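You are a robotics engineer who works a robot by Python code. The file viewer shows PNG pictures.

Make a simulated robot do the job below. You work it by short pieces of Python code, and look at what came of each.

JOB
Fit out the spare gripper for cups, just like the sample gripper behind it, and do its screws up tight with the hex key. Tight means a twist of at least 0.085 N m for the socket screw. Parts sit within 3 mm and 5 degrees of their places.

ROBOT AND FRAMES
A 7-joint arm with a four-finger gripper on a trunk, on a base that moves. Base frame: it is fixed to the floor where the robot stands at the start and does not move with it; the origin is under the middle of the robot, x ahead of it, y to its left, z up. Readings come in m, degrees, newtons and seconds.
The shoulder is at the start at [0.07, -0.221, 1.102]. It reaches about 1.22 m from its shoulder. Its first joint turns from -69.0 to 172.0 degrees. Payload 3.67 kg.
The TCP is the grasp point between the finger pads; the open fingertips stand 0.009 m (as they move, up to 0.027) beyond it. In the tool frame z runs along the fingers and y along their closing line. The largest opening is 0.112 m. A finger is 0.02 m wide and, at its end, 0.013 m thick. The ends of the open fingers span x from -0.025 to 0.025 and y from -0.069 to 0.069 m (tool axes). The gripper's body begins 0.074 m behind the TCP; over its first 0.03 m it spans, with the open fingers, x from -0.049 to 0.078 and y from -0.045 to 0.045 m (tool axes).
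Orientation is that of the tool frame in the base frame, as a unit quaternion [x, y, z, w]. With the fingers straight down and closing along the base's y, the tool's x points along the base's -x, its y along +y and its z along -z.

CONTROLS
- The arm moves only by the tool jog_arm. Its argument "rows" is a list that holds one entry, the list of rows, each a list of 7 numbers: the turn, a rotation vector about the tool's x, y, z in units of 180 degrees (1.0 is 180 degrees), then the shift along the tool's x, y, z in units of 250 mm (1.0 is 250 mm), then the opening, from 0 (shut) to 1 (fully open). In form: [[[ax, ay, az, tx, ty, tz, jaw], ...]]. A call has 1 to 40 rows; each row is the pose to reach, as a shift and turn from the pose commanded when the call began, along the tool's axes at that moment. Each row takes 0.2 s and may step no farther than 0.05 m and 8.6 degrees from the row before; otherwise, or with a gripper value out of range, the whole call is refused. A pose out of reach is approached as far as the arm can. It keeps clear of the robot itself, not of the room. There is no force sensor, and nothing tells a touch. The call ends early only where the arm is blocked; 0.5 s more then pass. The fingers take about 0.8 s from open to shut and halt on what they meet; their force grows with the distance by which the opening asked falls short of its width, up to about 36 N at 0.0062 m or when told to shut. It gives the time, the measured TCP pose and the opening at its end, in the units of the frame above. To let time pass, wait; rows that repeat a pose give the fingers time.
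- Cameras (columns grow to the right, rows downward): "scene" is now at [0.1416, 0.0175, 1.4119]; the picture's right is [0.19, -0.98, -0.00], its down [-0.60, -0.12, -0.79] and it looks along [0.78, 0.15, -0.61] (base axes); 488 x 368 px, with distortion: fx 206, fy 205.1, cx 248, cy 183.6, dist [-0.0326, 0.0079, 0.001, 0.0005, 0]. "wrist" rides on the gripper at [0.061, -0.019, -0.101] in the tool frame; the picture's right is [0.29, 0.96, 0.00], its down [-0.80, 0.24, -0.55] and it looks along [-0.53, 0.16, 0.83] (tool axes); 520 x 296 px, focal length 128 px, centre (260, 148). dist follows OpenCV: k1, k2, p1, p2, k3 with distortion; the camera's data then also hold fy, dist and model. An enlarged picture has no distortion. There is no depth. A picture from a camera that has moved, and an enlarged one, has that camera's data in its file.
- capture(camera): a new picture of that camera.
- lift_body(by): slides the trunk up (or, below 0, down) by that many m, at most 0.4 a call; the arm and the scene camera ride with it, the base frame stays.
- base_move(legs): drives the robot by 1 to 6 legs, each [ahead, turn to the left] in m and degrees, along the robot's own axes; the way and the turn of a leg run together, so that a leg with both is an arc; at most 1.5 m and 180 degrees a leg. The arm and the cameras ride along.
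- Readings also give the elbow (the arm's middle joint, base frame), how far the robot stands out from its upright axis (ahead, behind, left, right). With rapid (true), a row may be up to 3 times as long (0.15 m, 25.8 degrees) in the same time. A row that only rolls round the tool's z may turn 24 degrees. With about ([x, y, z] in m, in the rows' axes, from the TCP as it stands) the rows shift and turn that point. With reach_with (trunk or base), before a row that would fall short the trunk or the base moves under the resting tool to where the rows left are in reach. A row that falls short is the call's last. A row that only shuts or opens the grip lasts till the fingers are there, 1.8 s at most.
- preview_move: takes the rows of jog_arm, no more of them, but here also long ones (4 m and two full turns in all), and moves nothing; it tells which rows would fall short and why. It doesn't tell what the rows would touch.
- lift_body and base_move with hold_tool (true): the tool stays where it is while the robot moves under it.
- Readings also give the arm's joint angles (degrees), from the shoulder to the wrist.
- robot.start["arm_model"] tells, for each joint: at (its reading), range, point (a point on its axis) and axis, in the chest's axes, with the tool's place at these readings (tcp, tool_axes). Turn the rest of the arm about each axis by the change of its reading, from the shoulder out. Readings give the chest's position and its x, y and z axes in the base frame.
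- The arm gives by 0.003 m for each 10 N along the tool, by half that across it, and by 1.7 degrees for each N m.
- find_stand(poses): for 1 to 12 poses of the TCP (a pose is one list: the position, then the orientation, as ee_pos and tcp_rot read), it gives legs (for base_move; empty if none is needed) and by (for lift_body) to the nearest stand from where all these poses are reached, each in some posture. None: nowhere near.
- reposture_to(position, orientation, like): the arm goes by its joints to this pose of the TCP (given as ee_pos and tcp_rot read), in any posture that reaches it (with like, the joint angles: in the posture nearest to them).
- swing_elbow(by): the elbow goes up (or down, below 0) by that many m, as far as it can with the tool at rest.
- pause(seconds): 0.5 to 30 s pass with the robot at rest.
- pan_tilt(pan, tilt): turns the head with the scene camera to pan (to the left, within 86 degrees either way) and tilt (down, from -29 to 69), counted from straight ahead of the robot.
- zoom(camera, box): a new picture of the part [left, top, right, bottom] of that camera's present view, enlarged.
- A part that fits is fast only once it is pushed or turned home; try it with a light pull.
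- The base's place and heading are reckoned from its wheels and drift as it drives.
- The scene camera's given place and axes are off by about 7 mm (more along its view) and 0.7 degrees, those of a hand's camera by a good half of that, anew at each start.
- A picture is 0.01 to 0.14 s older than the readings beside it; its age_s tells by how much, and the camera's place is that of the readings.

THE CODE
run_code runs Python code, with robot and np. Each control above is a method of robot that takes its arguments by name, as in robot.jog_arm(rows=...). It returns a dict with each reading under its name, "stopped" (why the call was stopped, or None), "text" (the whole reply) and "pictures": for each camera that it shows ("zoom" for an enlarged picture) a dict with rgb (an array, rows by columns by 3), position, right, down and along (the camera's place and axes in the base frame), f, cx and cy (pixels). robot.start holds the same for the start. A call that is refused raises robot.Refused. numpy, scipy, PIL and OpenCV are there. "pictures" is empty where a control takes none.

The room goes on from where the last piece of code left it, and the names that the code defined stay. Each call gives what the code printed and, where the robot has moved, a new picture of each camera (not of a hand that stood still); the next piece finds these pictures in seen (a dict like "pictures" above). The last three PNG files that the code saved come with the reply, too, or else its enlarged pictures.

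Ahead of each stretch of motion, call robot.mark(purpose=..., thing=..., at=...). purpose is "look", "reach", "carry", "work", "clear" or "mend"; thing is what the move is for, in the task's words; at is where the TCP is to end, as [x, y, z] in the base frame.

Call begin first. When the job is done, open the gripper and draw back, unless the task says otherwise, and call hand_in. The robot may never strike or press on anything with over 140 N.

Request:
begin()

```text
The code runs in /workdir/runs/start0.
t: 0.0
ee_pos: [0.4502, 0.2971, 1.2076]
tcp_rot: [0.001, 1.0, 0.001, 0.001]
finger_gap: 0.112
joint angles: [123.4, -0.5, 97.2, 96.5, 124.0, 92.1, -80.1]
elbow: [0.5007, -0.1812, 1.3924]
trunk travel left (down, up): [-0.55, 0.29]
robot x, y, heading: [0.0011, -0.0001, 0.1]
stands out: [0.589, 0.28, 0.375, 0.3]
chest position: [-0.0006, -0.0004, 1.1021]
chest axes: [[1.0, 0.0, -0.0002], [0.0, 1.0, 0.0001], [0.0002, -0.0001, 1.0]]
head pan, tilt: [10.9, 37.6]
at 0 s; pictures: scene, wrist
```

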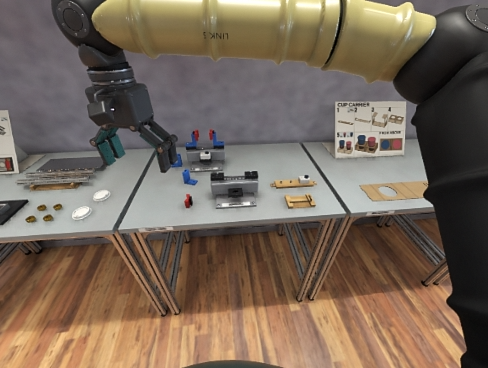

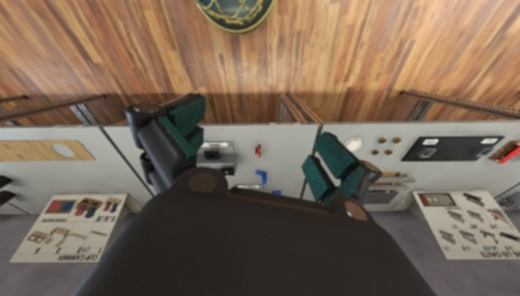

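```python
print(robot.start.keys())
print(robot.start['arm_model'])
s=robot.start['pictures']['scene']
print({k:v for k,v in s.items() if k!='rgb'})
r=robot.zoom(camera='scene',box=[160,115,330,235])
r=robot.zoom(camera='scene',box=[165,120,245,180])
r=robot.zoom(camera='scene',box=[195,160,275,220])
print(r['text'])
```

```text
dict_keys(['stopped', 'text', 't', 'ee_pos', 'tcp_rot', 'finger_gap', 'joint angles', 'elbow', 'trunk travel left (down, up)', 'robot x, y, heading', 'stands out', 'chest position', 'chest axes', 'head pan, tilt', 'pictures', 'arm_model'])
{'at': [123.43, -0.5, 97.24, 96.5, 123.95, 92.12, -80.11], 'range': [[-66.0, 170.0], [-23.0, 147.0], [-147.0, 147.0], [2.0, 144.0], [-164.0, 164.0], [-115.0, 115.0], [-172.0, 172.0]], 'point': [[0.0698, -0.1361, 0.0001], [0.0698, -0.2214, 0.0001], [0.2, -0.22, 0.0861], [0.5009, -0.1805, 0.2903], [0.5047, -0.0249, 0.3164], [0.449, 0.2965, 0.3286], [0.449, 0.2965, 0.2736]], 'axis': [[0.0, -1.0, 0.0001], [0.551, -0.0001, -0.8345], [0.8345, 0.0088, 0.551], [-0.5457, -0.1259, 0.8285], [-0.1707, 0.9846, 0.0372], [-0.9853, -0.1708, -0.0008], [0.0008, 0.0003, -1.0]], 'slides': [False, False, False, False, False, False, False], 'tcp': [0.4492, 0.2966, 0.1071], 'tool_axes': [[-1.0, 0.0009, -0.0008], [0.0009, 1.0, 0.0003], [0.0008, 0.0003, -1.0]]}
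{'position': array([0.1416, 0.0175, 1.4119]), 'right': array([ 1.889e-01, -9.820e-01, -1.000e-04]), 'down': array([-0.5991, -0.1152, -0.7923]), 'along': array([ 0.7781,  0.1497, -0.6101]), 'f': 206.0, 'cx': 248.0, 'cy': 183.6, 'fy': 205.1, 'dist': array([-0.0326,  0.0079,  0.001 ,  0.0005,  0.    ]), 'model': 'radial', 'age_s': 0.02}
6.08 times; it has an f, cx and cy of its own
at 0 s; pictures: 002_zoom.png, 003_zoom.png, 004_zoom.png
```

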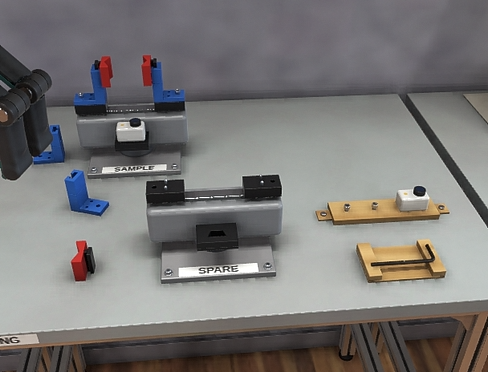

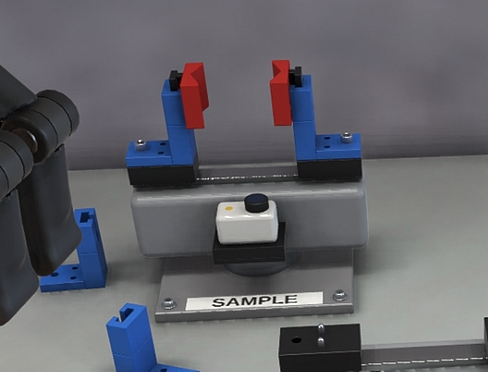

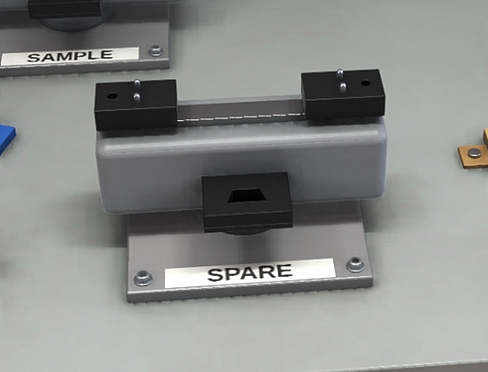

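```python
r=robot.zoom(camera='scene',box=[260,160,340,220])
r=robot.zoom(camera='scene',box=[140,155,220,215])
r=robot.zoom(camera='scene',box=[100,110,260,240])
```

```text
at 0 s; pictures: 005_zoom.png, 006_zoom.png, 007_zoom.png
```

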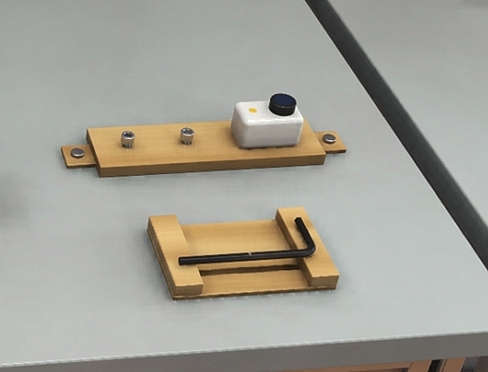

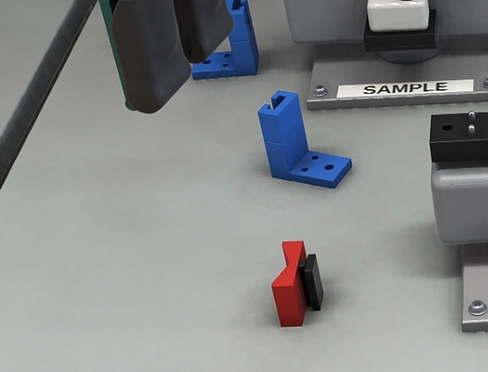

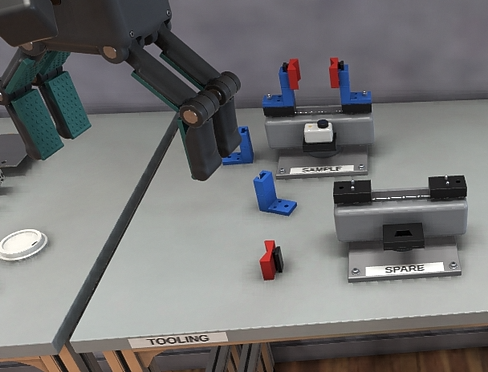

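```python
w=robot.start['pictures']['wrist']
print({k:v for k,v in w.items() if k!='rgb'})
r=robot.zoom(camera='wrist',box=[190,115,330,205])
r=robot.zoom(camera='scene',box=[90,100,200,190])
r=robot.zoom(camera='scene',box=[0,80,488,330])
```

```text
{'position': array([0.3867, 0.2777, 1.3096]), 'right': array([-2.889e-01,  9.574e-01,  9.000e-04]), 'down': array([0.7969, 0.2399, 0.5545]), 'along': array([ 0.5306,  0.161 , -0.8322]), 'f': 127.5, 'cx': 260.0, 'cy': 148.0, 'age_s': 0.017}
at 0 s; pictures: 008_zoom.png, 009_zoom.png, 010_zoom.png
```

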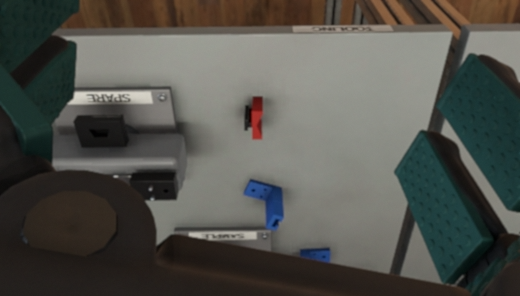

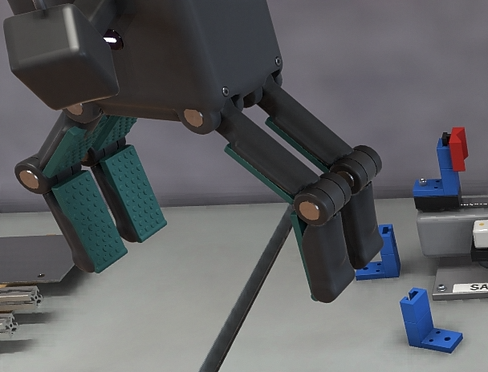

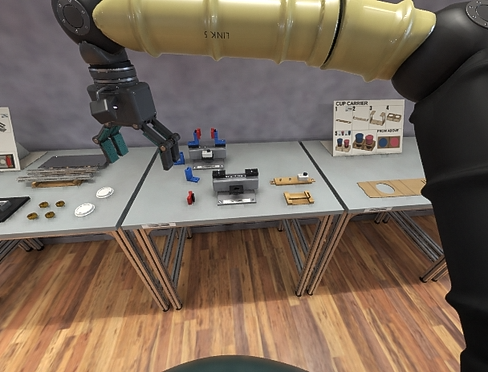

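```python
import cv2, os
from PIL import Image
from scipy.spatial.transform import Rotation as Rot
np.set_printoptions(precision=4,suppress=True,linewidth=150)
def ray(p,u,v):
    if 'dist' in p and p.get('dist') is not None and np.any(np.array(p['dist'])!=0):
        K=np.array([[p['f'],0,p['cx']],[0,p.get('fy',p['f']),p['cy']],[0,0,1.]])
        x,y=cv2.undistortPoints(np.array([[[u,v]]],float),K,np.array(p['dist'],float))[0,0]
    else:
        x=(u-p['cx'])/p['f']; y=(v-p['cy'])/p.get('fy',p['f'])
    d=np.array(p['along'])+x*np.array(p['right'])+y*np.array(p['down'])
    return np.array(p['position']),d/np.linalg.norm(d)
def onz(p,u,v,z):
    o,d=ray(p,u,v); return o+d*(z-o[2])/d[2]
def proj(p,X):
    X=np.atleast_2d(X)-np.array(p['position'])
    x=X@np.array(p['right']);y=X@np.array(p['down']);z=X@np.array(p['along'])
    x=x/z;y=y/z
    if p.get('dist') is not None:
        k1,k2,p1,p2,k3=p['dist'];r2=x*x+y*y;c=1+k1*r2+k2*r2**2+k3*r2**3
        x,y=x*c+2*p1*x*y+p2*(r2+2*x*x),y*c+p1*(r2+2*y*y)+2*p2*x*y
    return np.c_[p['cx']+p['f']*x,p['cy']+p.get('fy',p['f'])*y]
def tri(obs):
    A=np.zeros((3,3));b=np.zeros(3);rs=[]
    for p,u,v in obs:
        o,d=ray(p,u,v);M=np.eye(3)-np.outer(d,d);A+=M;b+=M@o;rs.append((o,M))
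    X=np.linalg.solve(A,b)
    return X,[float(np.round(np.linalg.norm(M@(X-o)),4)) for o,M in rs]
def Z(cam,box):
    return robot.zoom(camera=cam,box=box)['pictures']['zoom']
def meta(p): return {k:v for k,v in p.items() if k!='rgb'}
def show(p,name,box=None,s=2,grid=0,pts=None):
    im=p['rgb'] if isinstance(p,dict) else p
    if box is None: box=[0,0,im.shape[1],im.shape[0]]
    l,t,r,b=box
    im=cv2.resize(np.ascontiguousarray(im[t:b,l:r]),None,fx=s,fy=s,interpolation=cv2.INTER_CUBIC)
    if grid:
        for x in range((l//grid+1)*grid,r,grid):
            X=int((x-l+.5)*s);cv2.line(im,(X,0),(X,8),(255,255,0),1);cv2.putText(im,str(x),(X-10,20),0,.35,(255,255,0),1)
        for y in range((t//grid+1)*grid,b,grid):
            Y=int((y-t+.5)*s);cv2.line(im,(0,Y),(8,Y),(255,255,0),1);cv2.putText(im,str(y),(10,Y+4),0,.35,(255,255,0),1)
    if pts is not None:
        for u,v in pts:
            cv2.drawMarker(im,(int(round((u-l+.5)*s-.5)),int(round((v-t+.5)*s-.5))),(0,255,0),cv2.MARKER_CROSS,7,1)
    Image.fromarray(im).save(name)
A=Z('scene',[195,160,275,220]);B=Z('wrist',[190,120,280,171])
print(meta(A));print(meta(B))
show(A,'a.png',grid=20);show(B,'b.png',grid=20)
```

```text
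{'position': array([0.1416, 0.0175, 1.4119]), 'right': array([ 0.1889, -0.982 , -0.0001]), 'down': array([-0.5991, -0.1152, -0.7923]), 'along': array([ 0.7781,  0.1497, -0.6101]), 'f': 1253.0, 'cx': 323.4, 'cy': 147.2, 'age_s': 0.02}
{'position': array([0.3867, 0.2777, 1.3096]), 'right': array([-0.2889,  0.9574,  0.0009]), 'down': array([0.7969, 0.2399, 0.5545]), 'along': array([ 0.5306,  0.161 , -0.8322]), 'f': 736.4, 'cx': 404.4, 'cy': 162.4, 'age_s': 0.017}
at 0 s; pictures: a.png, b.png
```

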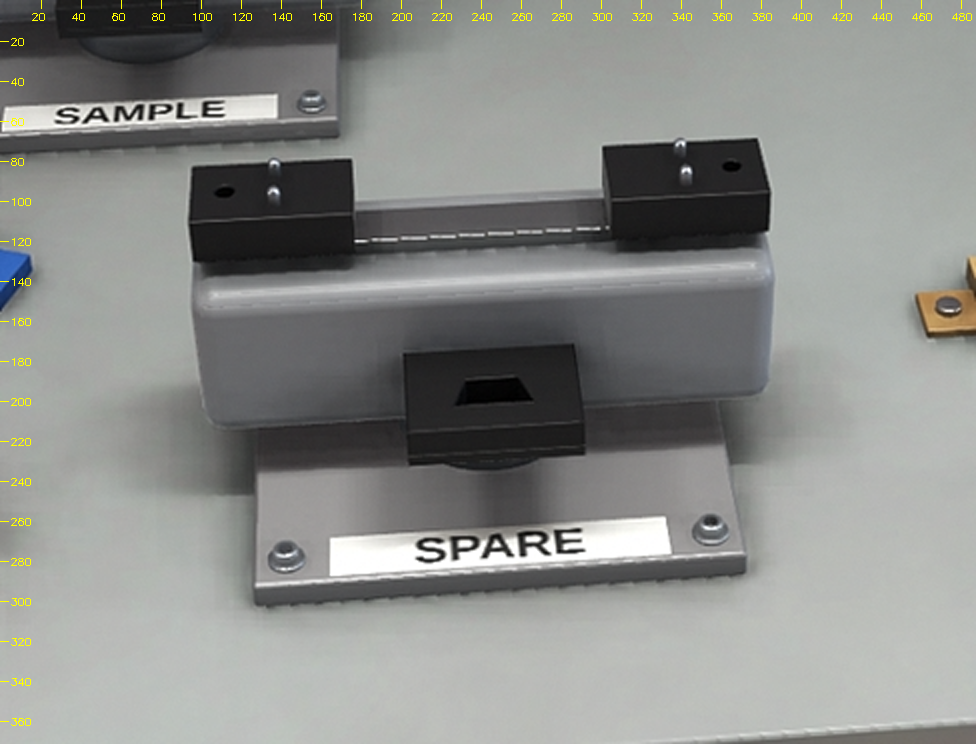

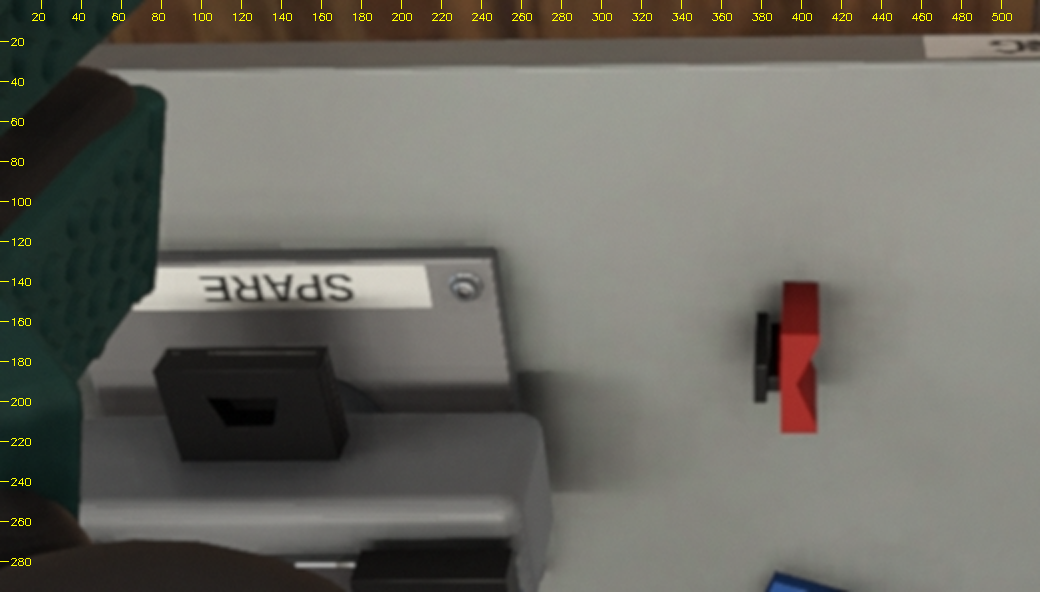

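```python
print(tri([(A,127,301),(B,247.5,123.5)]))
print(tri([(A,142,275),(B,232,143)]))
print(tri([(A,203,217),(B,163,174)]))
s=robot.start['pictures']['scene']
for z in (0.75,):
  for n,(u,v) in dict(pad=(188,204),f1=(190,183),f2=(178,165),spare=(236,207),samp=(206,170),key=(300,202),screw=(281,184),cam=(304,181),edgeL=(120,229),edgeR=(346,211),back=(250,145)).items(): print(n,onz(s,u,v,z))
```

```text
(array([0.6809, 0.2482, 0.8477]), [0.0007, 0.0007])
(array([0.6925, 0.241 , 0.8604]), [0.0003, 0.0003])
(array([0.7043, 0.2029, 0.9026]), [0.0021, 0.0021])
pad [0.7787 0.4259 0.75  ]
f1 [0.933 0.483 0.75 ]
f2 [1.0872 0.6273 0.75  ]
spare [0.8018 0.2006 0.75  ]
samp [1.067  0.4426 0.75  ]
key [ 0.8917 -0.0884  0.75  ]
screw [1.0152 0.0089 0.75  ]
cam [ 1.0652 -0.1108  0.75  ]
edgeL [0.5829 0.6416 0.75  ]
edgeR [ 0.8696 -0.2929  0.75  ]
back [1.4243 0.2501 0.75  ]
at 0 s; pictures: none, as the robot has not moved
```

```python
for z in (0.85,):
  for n,(u,v) in dict(pad=(188,207),f1=(190,184),f2=(178,165),spare=(236,207),samp=(206,170),key=(300,202),screw=(281,184),cam=(304,181),edgeL=(120,229),edgeR=(346,211),back=(250,145)).items(): print(n,onz(s,u,v,z))
C=Z('scene',[180,122,236,164]);print(meta(C))
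show(C,'a.png',grid=20)
D=Z('scene',[268,166,324,208]);show(D,'b.png',grid=20)
E=Z('scene',[165,148,245,210]);show(E,'c.png',grid=20)
```

```text
pad [0.6664 0.3571 0.85  ]
f1 [0.8065 0.4096 0.85  ]
f2 [0.9443 0.5352 0.85  ]
spare [0.7021 0.1729 0.85  ]
samp [0.9272 0.3783 0.85  ]
key [ 0.7784 -0.0724  0.85  ]
screw [0.8832 0.0102 0.85  ]
cam [ 0.9256 -0.0914  0.85  ]
edgeL [0.5163 0.5473 0.85  ]
edgeR [ 0.7596 -0.246   0.85  ]
back [1.2305 0.2149 0.85  ]
{'position': array([0.1416, 0.0175, 1.4119]), 'right': array([ 0.1889, -0.982 , -0.0001]), 'down': array([-0.5991, -0.1152, -0.7923]), 'along': array([ 0.7781,  0.1497, -0.6101]), 'f': 1779.1, 'cx': 591.8, 'cy': 540.7, 'age_s': 0.02}
at 0 s; pictures: a.png, b.png, c.png
```

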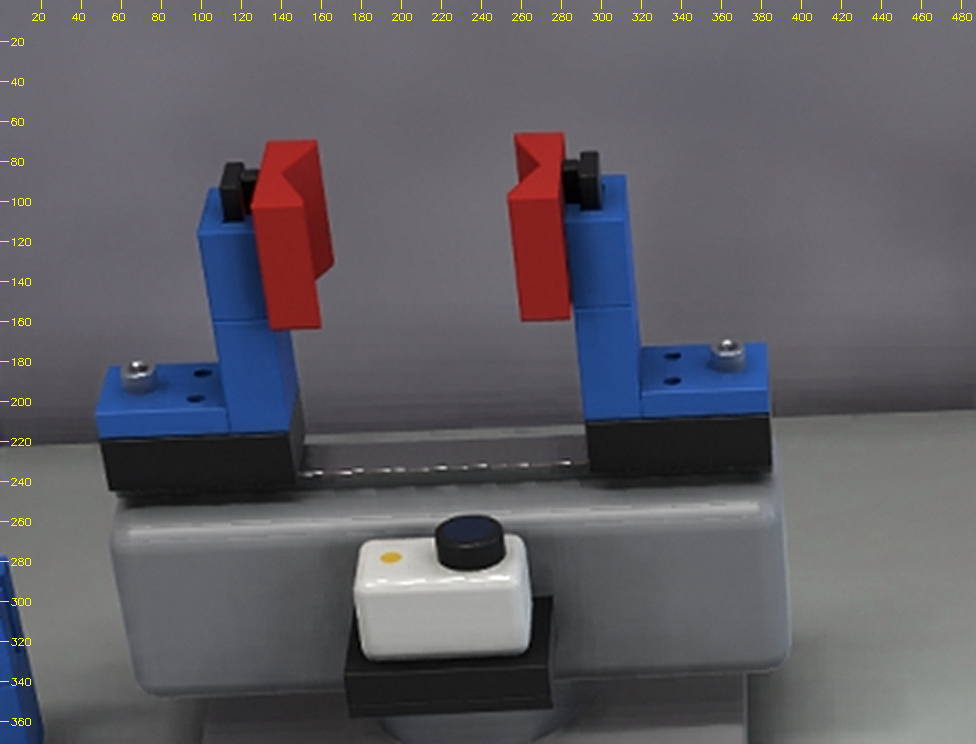

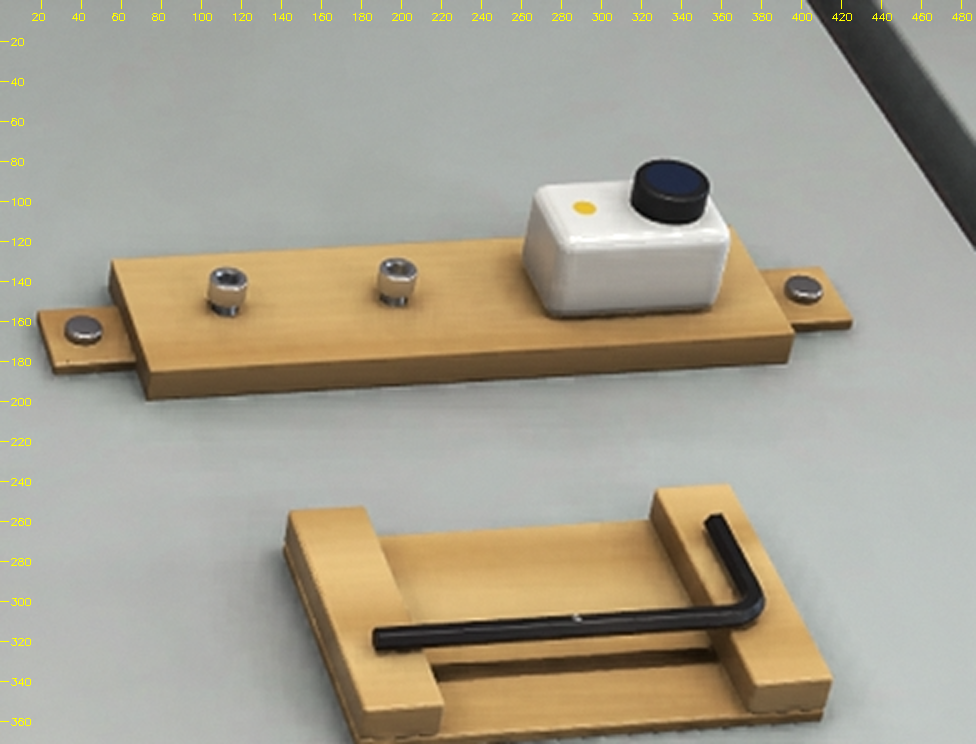

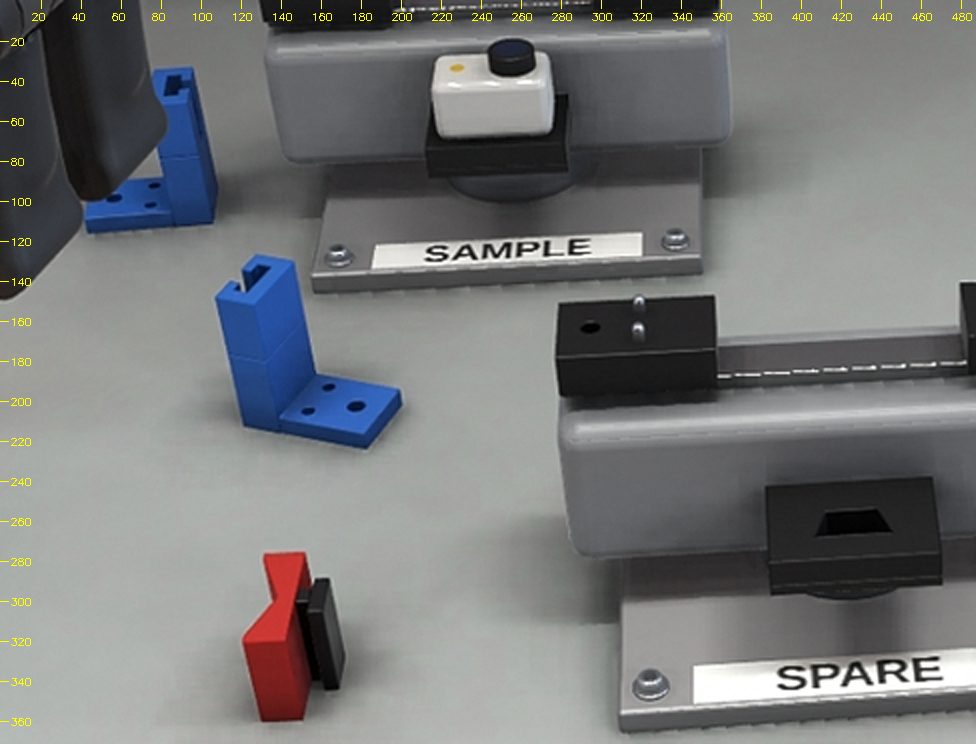

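```python
F1=Z('scene',[82,118,146,170]);show(F1,'a.png',grid=20)
F2=Z('scene',[130,118,200,176]);show(F2,'b.png',grid=20)
show(robot.start['pictures']['wrist'],'c.png',grid=20)
```

```text
at 0 s; pictures: a.png, b.png, c.png
```

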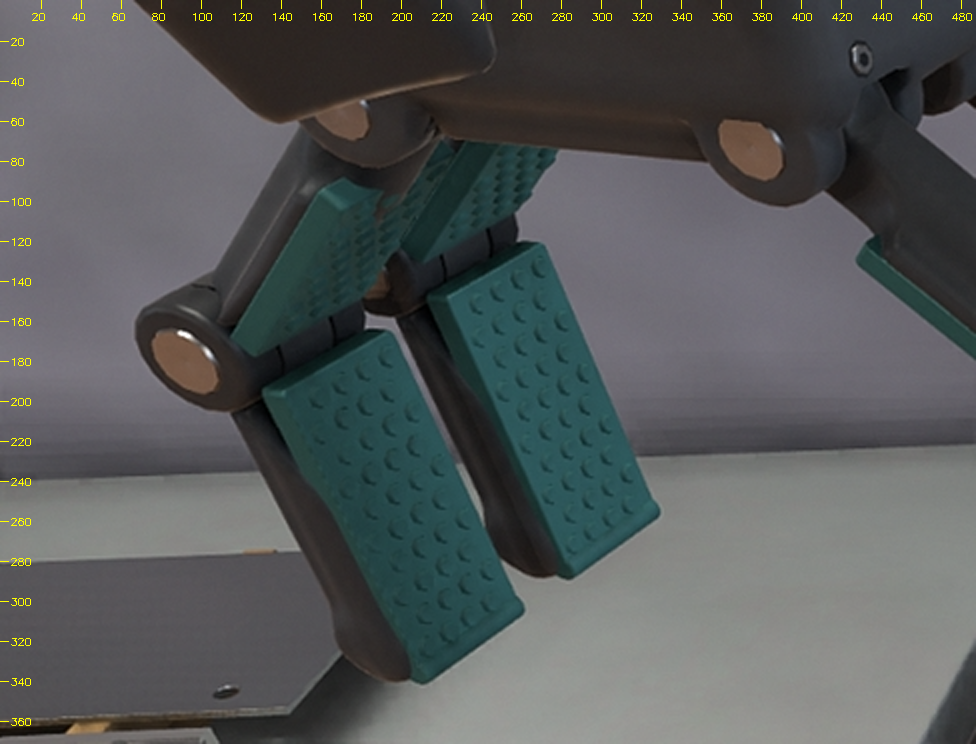

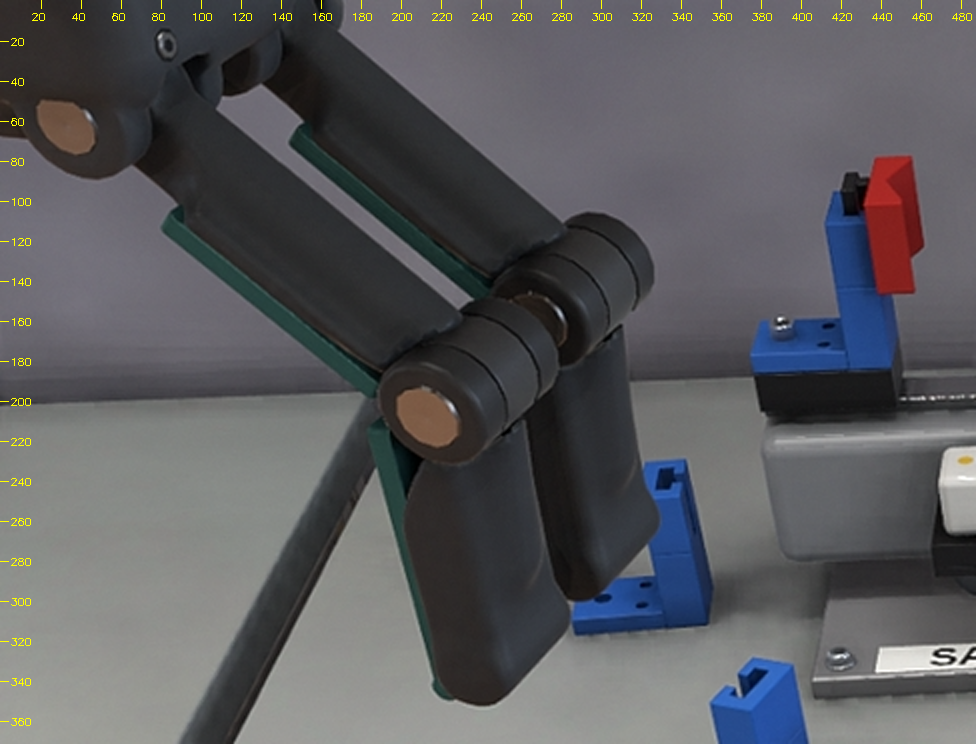

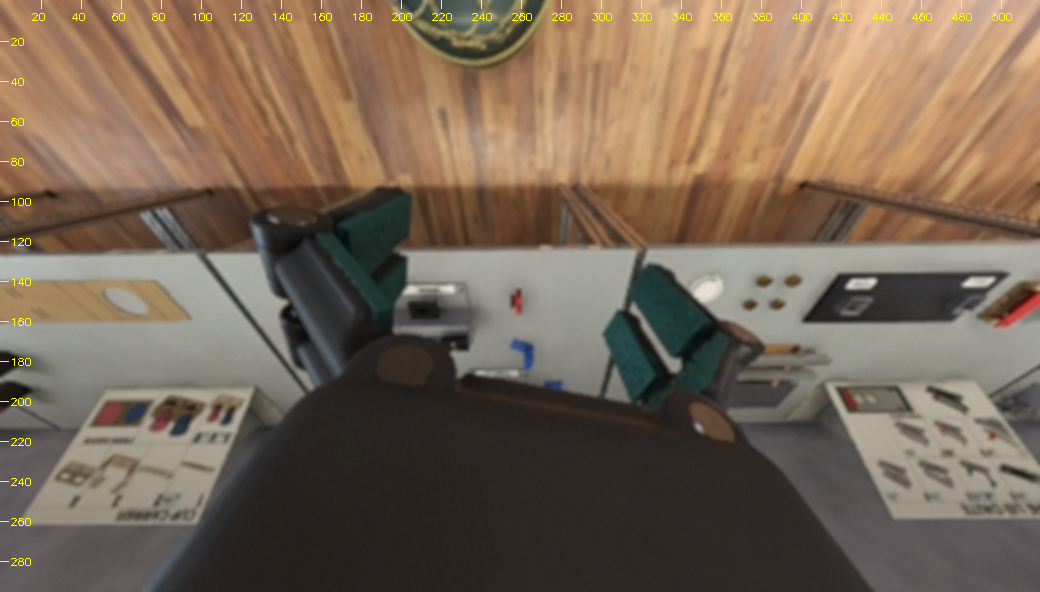

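```python
d=0.24;th=np.radians(17)
bx,by=d*np.sin(th)/th,d*(1-np.cos(th))/th
Rz=Rot.from_euler('z',th)
at=Rz.apply(np.array(robot.start['ee_pos']))+[bx,by,0]
robot.mark(purpose='reach',thing='spare gripper and its parts',at=at.tolist())
r=robot.base_move(legs=[[d,17]])
print(r['text'])
st=r
S1=[Z('scene',b) for b in ([120,130,400,330],)]
```

```text
t: 2.0
ee_pos: [0.5756, 0.4547, 1.2084]
tcp_rot: [-0.151, 0.988, 0.0, 0.0]
finger_gap: 0.112
joint angles: [123.4, -0.5, 97.2, 96.5, 123.9, 92.1, -80.1]
elbow: [0.7695, 0.0114, 1.3921]
trunk travel left (down, up): [-0.55, 0.29]
robot x, y, heading: [0.2319, 0.0368, 17.5]
stands out: [0.59, 0.28, 0.375, 0.3]
chest position: [0.2347, 0.037, 1.1017]
chest axes: [[0.9541, 0.2993, -0.0009], [-0.2993, 0.9541, -0.0002], [0.0008, 0.0004, 1.0]]
head pan, tilt: [10.9, 37.6]
at 2 s; pictures: scene, wrist, 019_zoom.png
```

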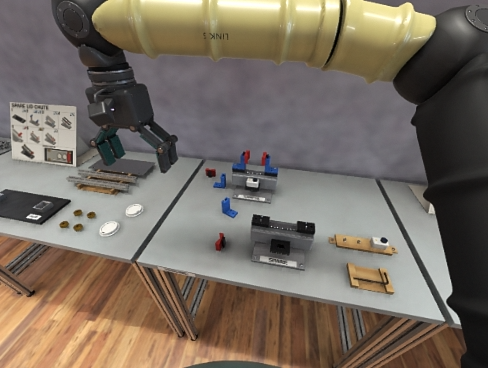

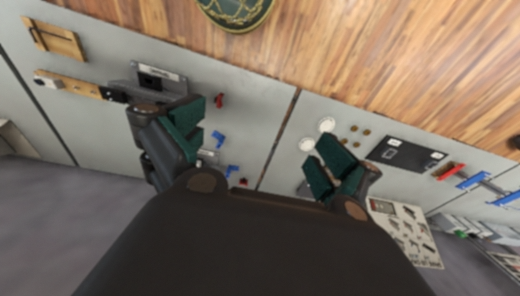

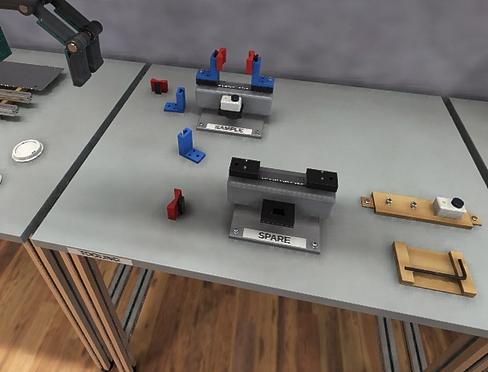

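```python
def ZC(cam,X,w=None):
    p=robot.capture(camera=cam)['pictures'][cam]
    u,v=proj(p,np.array(X))[0]
    H,W=p['rgb'].shape[:2]
    if w is None: w=W/6
    h=w*H/W
    l=min(max(u-w/2,0),W-w);t=min(max(v-h/2,0),H-h)
    return Z(cam,[l,t,l+w,t+h])
V1={}
V1['spare']=Z('scene',[242,210,323,271])
V1['back']=Z('scene',[200,146,281,207])
V1['mid']=Z('scene',[190,194,271,255])
V1['rack']=Z('scene',[322,212,403,273])
V1['key']=Z('scene',[330,247,411,308])
show(V1['spare'],'a.png',grid=20);show(V1['back'],'b.png',grid=20);show(V1['mid'],'c.png',grid=20)
print(meta(V1['spare']))
```

```text
{'position': array([0.3646, 0.0955, 1.4117]), 'right': array([ 0.4742, -0.8804,  0.    ]), 'down': array([-0.5376, -0.2896, -0.7919]), 'along': array([ 0.6972,  0.3755, -0.6107]), 'f': 1230.8, 'cx': 36.1, 'cy': -157.6, 'age_s': 0.018}
at 2 s; pictures: a.png, b.png, c.png
```

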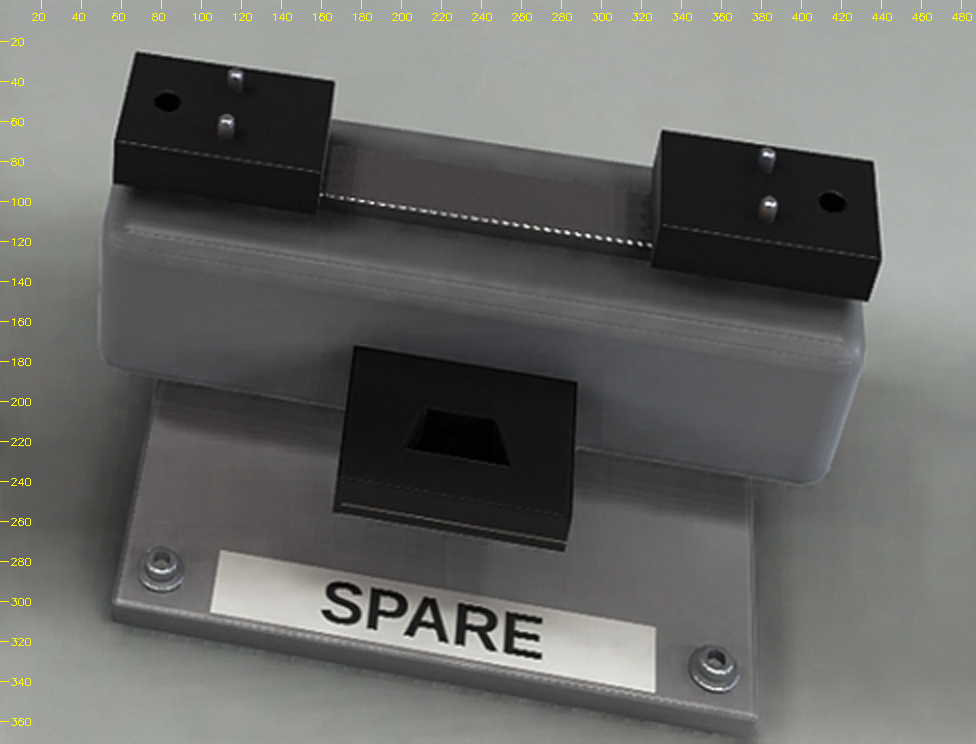

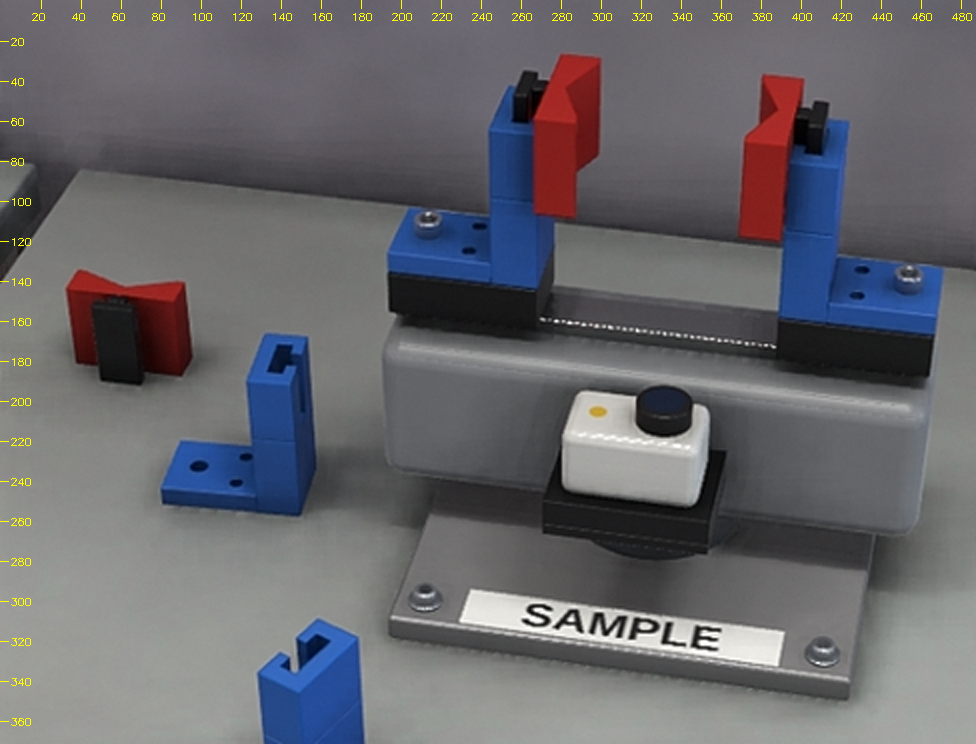

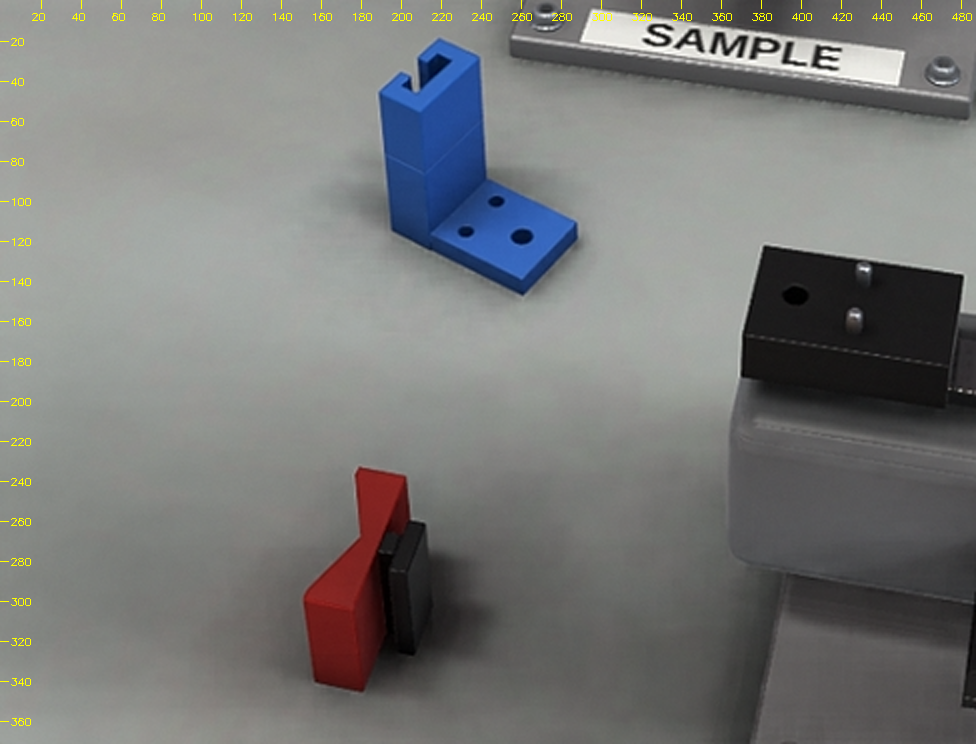

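```python
show(V1['rack'],'a.png',grid=20);show(V1['key'],'b.png',grid=20)
V1['w']=Z('wrist',[15,10,175,110]);show(V1['w'],'c.png',grid=20)
```

```text
at 2 s; pictures: a.png, b.png, c.png
```

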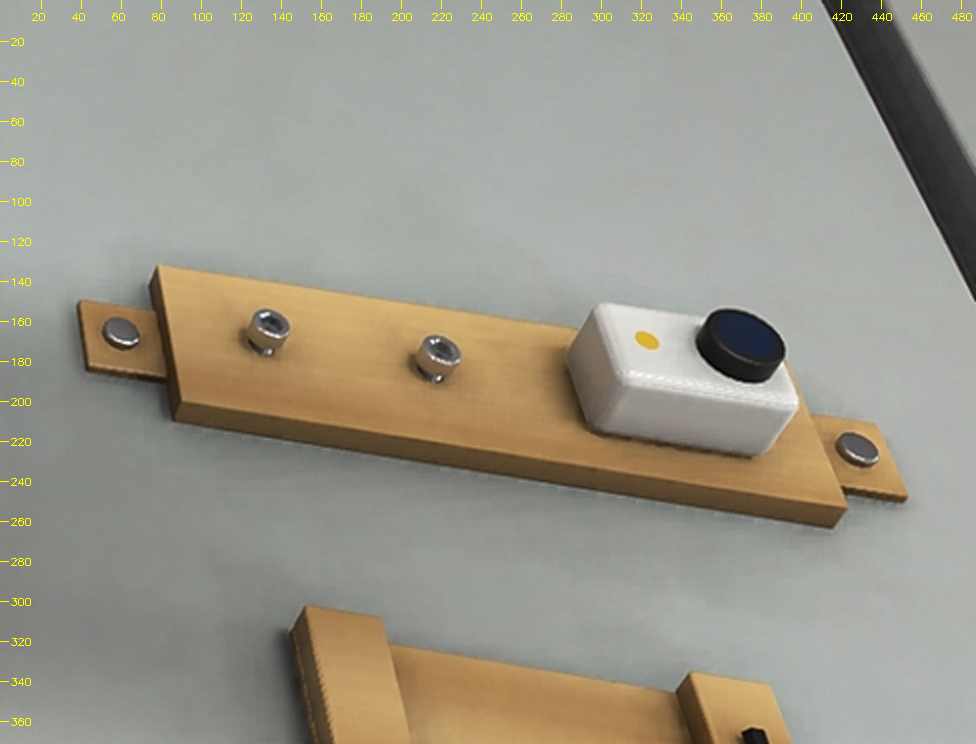

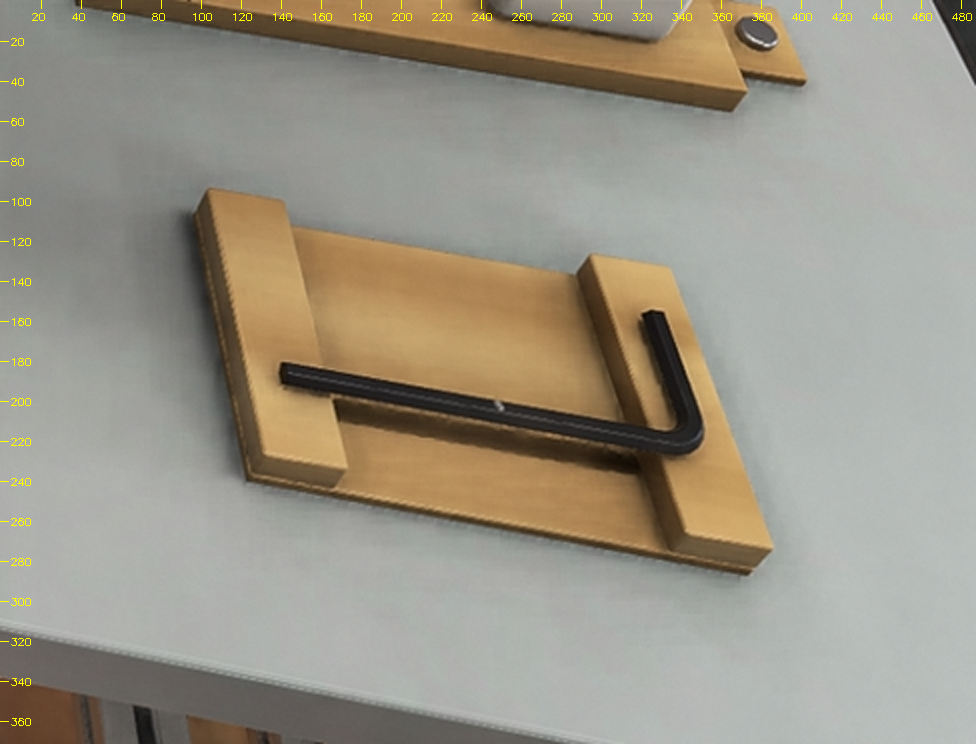

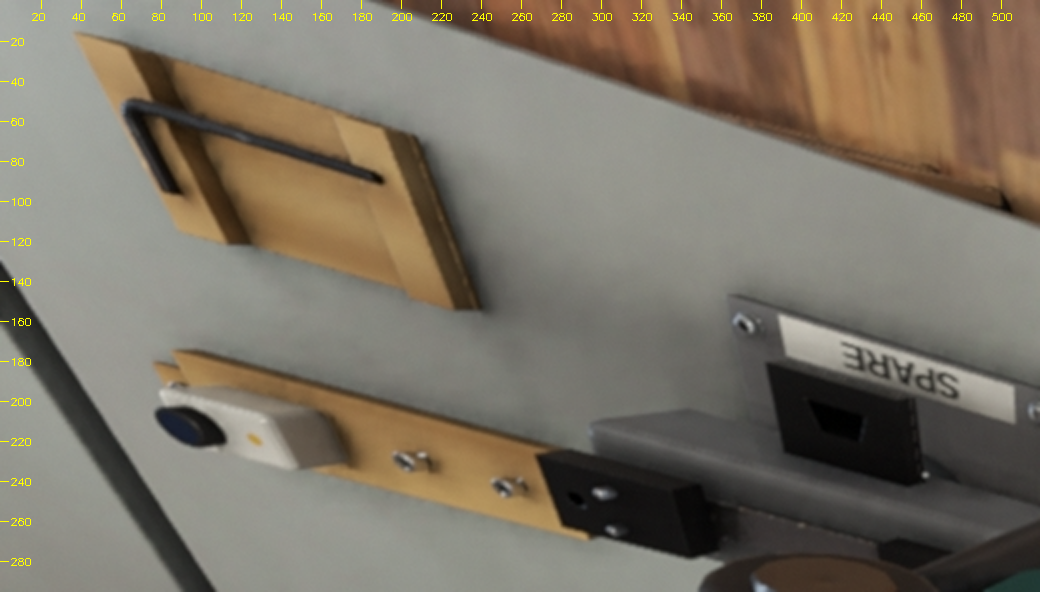

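```python
sp=V1['spare'];w=V1['w'];ky=V1['key'];rk=V1['rack']
for n,o in dict(holeR=[(sp,415.5,100),(w,287.5,248.5)],pinRf=[(sp,384,100),(w,298,245.5)],slideRfo=[(sp,440,128.5),(w,268,226)],plateR=[(sp,376,366),(w,364,146)],
   shelfFR=[(sp,285,257),(w,382,180.5)],keyrackFL=[(ky,122,240),(w,208,67)],keyrackBL=[(ky,96,107),(w,240,154)],keyend=[(ky,140,186),(w,190,89)],keyshort=[(ky,326,157),(w,85,95)],
   scrL=[(rk,134,161),(w,251,243)],scrR=[(rk,219,174),(w,201,230)],dot=[(rk,322.5,169.5),(w,126.5,219.5)]).items(): print(n,tri(o))
a=onz(sp,57,69.5,0.95);b=onz(sp,440,128.5,0.95);print(a,b,np.linalg.norm(a-b),np.degrees(np.arctan2(*(a-b)[1::-1]))-90)
a=onz(sp,55,310,0.85);b=onz(sp,376,366,0.85);print(a,b,np.linalg.norm(a-b),np.degrees(np.arctan2(*(a-b)[1::-1]))-90)
```

```text
holeR (array([0.8003, 0.121 , 0.9529]), [0.0028, 0.0028])
pinRf (array([0.7872, 0.1338, 0.9592]), [0.0028, 0.0028])
slideRfo (array([0.7889, 0.1064, 0.9521]), [0.0025, 0.0025])
plateR (array([0.722 , 0.1001, 0.8535]), [0.0038, 0.0038])
shelfFR (array([0.7198, 0.1527, 0.9066]), [0.0024, 0.0024])
keyrackFL (array([ 0.7356, -0.025 ,  0.8494]), [0.0041, 0.0041])
keyrackBL (array([ 0.801 , -0.005 ,  0.8491]), [0.0041, 0.0041])
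keyend (array([ 0.7571, -0.0263,  0.8634]), [0.0039, 0.0039])
keyshort (array([ 0.814 , -0.1028,  0.8651]), [0.0044, 0.0044])
scrL (array([0.8833, 0.0162, 0.8661]), [0.004, 0.004])
scrR (array([ 0.8958, -0.0259,  0.8671]), [0.0044, 0.0044])
dot (array([ 0.9116, -0.071 ,  0.8822]), [0.0051, 0.0051])
[0.7343 0.2829 0.95  ] [0.7874 0.1067 0.95  ] 0.183989153575135 16.771524523478476
[0.6728 0.2508 0.85  ] [0.7199 0.1009 0.85  ] 0.15704815759656765 17.4484080401446
at 2 s; pictures: none, as the robot has not moved
```

```python
TH=np.radians(17.0);RW=Rot.from_euler('z',TH)
def toW(X): return RW.inv().apply(X)
def toB(X): return RW.apply(X)
def pW(p,u,v,z): return toW(onz(p,u,v,z))
def hgt(p,base,u,v):
    o,d=ray(p,u,v);b=toB(base);t=((b[:2]-o[:2])@d[:2])/(d[:2]@d[:2]);return (o+t*d)[2]
md=V1['mid'];bk=V1['back']
b1=pW(md,195,114.5,.85);b2=pW(md,261,146.5,.85);b3=pW(md,288,118,.85);b4=pW(md,215,123.5,.85)
print('f1',b1,b2,b3,np.linalg.norm(b2-b1),np.linalg.norm(b3-b2),np.linalg.norm(b4-b1),np.degrees(np.arctan2(*(b2-b1)[1::-1])))
zt=hgt(md,b1,189,45);zf=hgt(md,b2,261,138);print(zt,zf)
for uv in [(189,45),(210,55),(239,28),(219,18.5),(209,33),(217.5,26),(225,30),(209,46),(200,42)]: print(' top',pW(md,*uv,zt))
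for uv in [(260,117.5),(232,115),(247.5,100)]: print(' hole',pW(md,*uv,zf))
b1=pW(bk,150,256.5,.85);b2=pW(bk,80.5,251,.85);print('f2',b1,b2,np.linalg.norm(b2-b1),np.degrees(np.arctan2(*(b2-b1)[1::-1])),hgt(bk,b1,146,192))
for uv in [(146,192),(123,190),(131,166),(153,167.5)]: print(' top',pW(bk,*uv,zt))
b1=pW(md,157,340,.85);b2=pW(md,180.5,345,.85);zp=hgt(md,b1,151,298);print('pad1',b1,b2,zp)
for uv in [(151,298),(176,303),(202,237),(178,233),(194,284),(202,285.5),(212,261.5),(204,260)]: print(' top',pW(md,*uv,zp))
print('pad2')
for uv in [(33,144),(39,134),(92,140.5),(87,151)]: print(' top',pW(bk,*uv,zp))
print('spare')
for uv in [(57,69.5),(67,25),(166,40),(159.5,85),(326,111),(331,64),(436,80),(440,128.5),(83,50),(415.5,100)]: print(pW(sp,*uv,.95))
for uv in [(112,66),(117,43),(384,107),(383,82)]: print('pin',pW(sp,*uv,.95))
for uv in [(177,172),(288,190),(285,257),(168,238),(213,203),(248,209),(254.5,232),(202.5,223.5)]: print('shelf',pW(sp,*uv,.905))
print('key')
for uv in [(140,186),(346,221),(326,156)]: print(pW(ky,*uv,.8635))
for uv in [(104,93),(141,99),(172,232),(133,226),(295,126),(335,132),(386,273),(343,266)]: print('blk',pW(ky,*uv,.861))
print('scr',pW(rk,134,161,.868),pW(rk,219,174,.868))
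print(st['ee_pos'],st['tcp_rot'],toW(st['ee_pos']),toW(sp['position']))
```

```text
f1 [0.8943 0.1875 0.85  ] [0.8762 0.14   0.85  ] [0.9028 0.1294 0.85  ] 0.05084466009499332 0.028619757331859463 0.015356205605227624 -110.83893201990296
0.9089748921127747 0.8574615187715979
 top [0.8946 0.1867 0.909 ]
 top [0.8887 0.1718 0.909 ]
 top [0.9153 0.1613 0.909 ]
 top [0.9213 0.1757 0.909 ]
 top [0.9073 0.1779 0.909 ]
 top [0.9144 0.1747 0.909 ]
 top [0.9118 0.1692 0.909 ]
 top [0.8961 0.1746 0.909 ]
 top [0.8985 0.181  0.909 ]
 hole [0.8928 0.1446 0.8575]
 hole [0.8915 0.1622 0.8575]
 hole [0.906  0.1561 0.8575]
f2 [1.0392 0.22   0.85  ] [1.0355 0.2714 0.85  ] 0.05147073138583908 94.20705476889735 0.9074125407382421
 top [1.0376 0.2182 0.909 ]
 top [1.0367 0.2345 0.909 ]
 top [1.0659 0.2377 0.909 ]
 top [1.0671 0.2218 0.909 ]
pad1 [0.7333 0.1591 0.85  ] [0.7329 0.1461 0.85  ] 0.8857129988418633
 top [0.7335 0.1588 0.8857]
 top [0.7331 0.1454 0.8857]
 top [0.7756 0.1446 0.8857]
 top [0.7757 0.1579 0.8857]
 top [0.746  0.1399 0.8857]
 top [0.7459 0.1356 0.8857]
 top [0.7613 0.1349 0.8857]
 top [0.7614 0.1392 0.8857]
pad2
 top [1.1114 0.3316 0.8857]
 top [1.1255 0.332  0.8857]
 top [1.1249 0.2889 0.8857]
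 top [1.1104 0.288  0.8857]
spare
[0.7849 0.0558 0.95  ]
[0.8157 0.0563 0.95  ]
[0.8153 0.0051 0.95  ]
[0.7849 0.0048 0.95  ]
[ 0.7844 -0.0753  0.95  ]
[ 0.8153 -0.0773  0.95  ]
[ 0.8147 -0.128   0.95  ]
[ 0.7842 -0.1282  0.95  ]
[0.8003 0.0453 0.95  ]
[ 0.7998 -0.1176  0.95  ]
pin [0.7926 0.0294 0.95  ]
pin [0.8084 0.0292 0.95  ]
pin [ 0.7923 -0.1026  0.95  ]
pin [ 0.8083 -0.1025  0.95  ]
shelf [ 0.7699 -0.0085  0.905 ]
shelf [ 0.7698 -0.0634  0.905 ]
shelf [ 0.7314 -0.0634  0.905 ]
shelf [ 0.7309 -0.0084  0.905 ]
shelf [ 0.755  -0.0278  0.905 ]
shelf [ 0.7548 -0.0447  0.905 ]
shelf [ 0.7423 -0.0486  0.905 ]
shelf [ 0.7422 -0.0238  0.905 ]
key
[ 0.712  -0.2439  0.8635]
[ 0.7132 -0.3331  0.8635]
[ 0.7451 -0.3343  0.8635]
blk [ 0.7607 -0.2371  0.861 ]
blk [ 0.7609 -0.2546  0.861 ]
blk [ 0.6937 -0.2549  0.861 ]
blk [ 0.6931 -0.238   0.861 ]
blk [ 0.7604 -0.3258  0.861 ]
blk [ 0.7609 -0.344   0.861 ]
blk [ 0.6931 -0.3442  0.861 ]
blk [ 0.6926 -0.3264  0.861 ]
scr [ 0.8428 -0.2396  0.868 ] [ 0.8429 -0.2834  0.868 ]
[0.5756, 0.4547, 1.2084] [-0.151, 0.988, 0.0, 0.0] [0.6834 0.2665 1.2084] [ 0.3766 -0.0153  1.4117]
at 2 s; pictures: none, as the robot has not moved
```

```python
from scipy.spatial.transform import Slerp
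R0=Rot.from_matrix(np.array([[-1,0,0],[0,1,0],[0,0,-1.]]))
def Rd(psi): return Rot.from_euler('z',psi,degrees=True)*R0
class G: pass
g=G()
def setstate(r):
    g.r=r;g.p=toW(np.array(r['ee_pos']));g.R=RW.inv()*Rot.from_quat(r['tcp_rot']);g.gap=r['finger_gap']
setstate(st);g.cp=g.p.copy();g.cR=g.R;g.cj=1.0
def yaw_of(R):
    x=R.apply([1,0,0]);return np.degrees(np.arctan2(-x[1],-x[0]))
def status():
    e=(g.R*g.cR.inv()).as_rotvec(degrees=True)
    print('t',g.r['t'],'pW',g.p,'yaw %.2f'%yaw_of(g.R),'gap',g.gap,'err mm',np.round((g.p-g.cp)*1e3,1),'deg',np.round(e,2),'q',g.r['joint angles'],'stop',g.r.get('stopped'))
def path(wps,step=0.04,ang=8.3):
    """wps: (p,R,gap or None[,n]) in W -> list of poses"""
    out=[];p,R,j=g.cp,g.cR,g.cj
    for w in wps:
        p2=np.array(w[0],float) if w[0] is not None else p;R2=w[1] if w[1] is not None else R
        j2=j if (len(w)<3 or w[2] is None) else w[2]/0.112
        rv=(R2*R.inv()).as_rotvec()
        n=max(1,int(np.ceil(np.linalg.norm(p2-p)/step-1e-9)),int(np.ceil(np.degrees(np.linalg.norm(rv))/ang-1e-9)))
        if len(w)>3: n=max(n,w[3])
        for i in range(1,n+1):
            s=i/n;out.append((p+(p2-p)*s,Rot.from_rotvec(rv*s)*R,j+(j2-j)*s))
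        p,R,j=p2,R2,j2
    return out
def torows(ps):
    rows=[]
    for p,R,j in ps:
        rows.append([*( (g.cR.inv()*R).as_rotvec()/np.pi),*(g.cR.inv().apply(p-g.cp)/0.25),float(np.clip(j,0,1))])
    return [[[float(x) for x in r] for r in rows]]
def run(ps,quiet=False,**kw):
    while ps:
        ch,ps=ps[:40],ps[40:]
        r=robot.jog_arm(rows=torows(ch),**kw)
        g.cp,g.cR,g.cj=ch[-1];setstate(r)
        if r.get('stopped'):
            print('STOPPED',r['text']);break
    if not quiet: status()
    return r
def go(*wps,step=0.04,ang=8.3,**kw): return run(path(wps,step,ang),**kw)
def prev(ps):
    k=max(1,int(np.ceil(len(ps)/40)));q=ps[k-1::k]
    if q[-1] is not ps[-1]: q=q[:39]+[ps[-1]]
    print(robot.preview_move(rows=torows(q))['text'])
def mark(purpose,thing,at): robot.mark(purpose=purpose,thing=thing,at=[float(x) for x in toB(np.array(at,float))])
hov=np.array([0.905,0.174,0.99]);mid=np.array([0.80,0.22,1.10])
ps=path([(mid,Rd(-100),0.08),(hov,Rd(-201),0.045)]);print(len(ps));prev(ps)
```

```text
26
would fall short: row 24, 25, 26 (row 24: joint 7 at its end (1 is at the shoulder); short by 0.003 m and 95.0 degrees; another posture of the arm reaches the last pose; with reach_with the robot looks for a place from which the rows are in reach)
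at 2 s; pictures: scene, wrist
```

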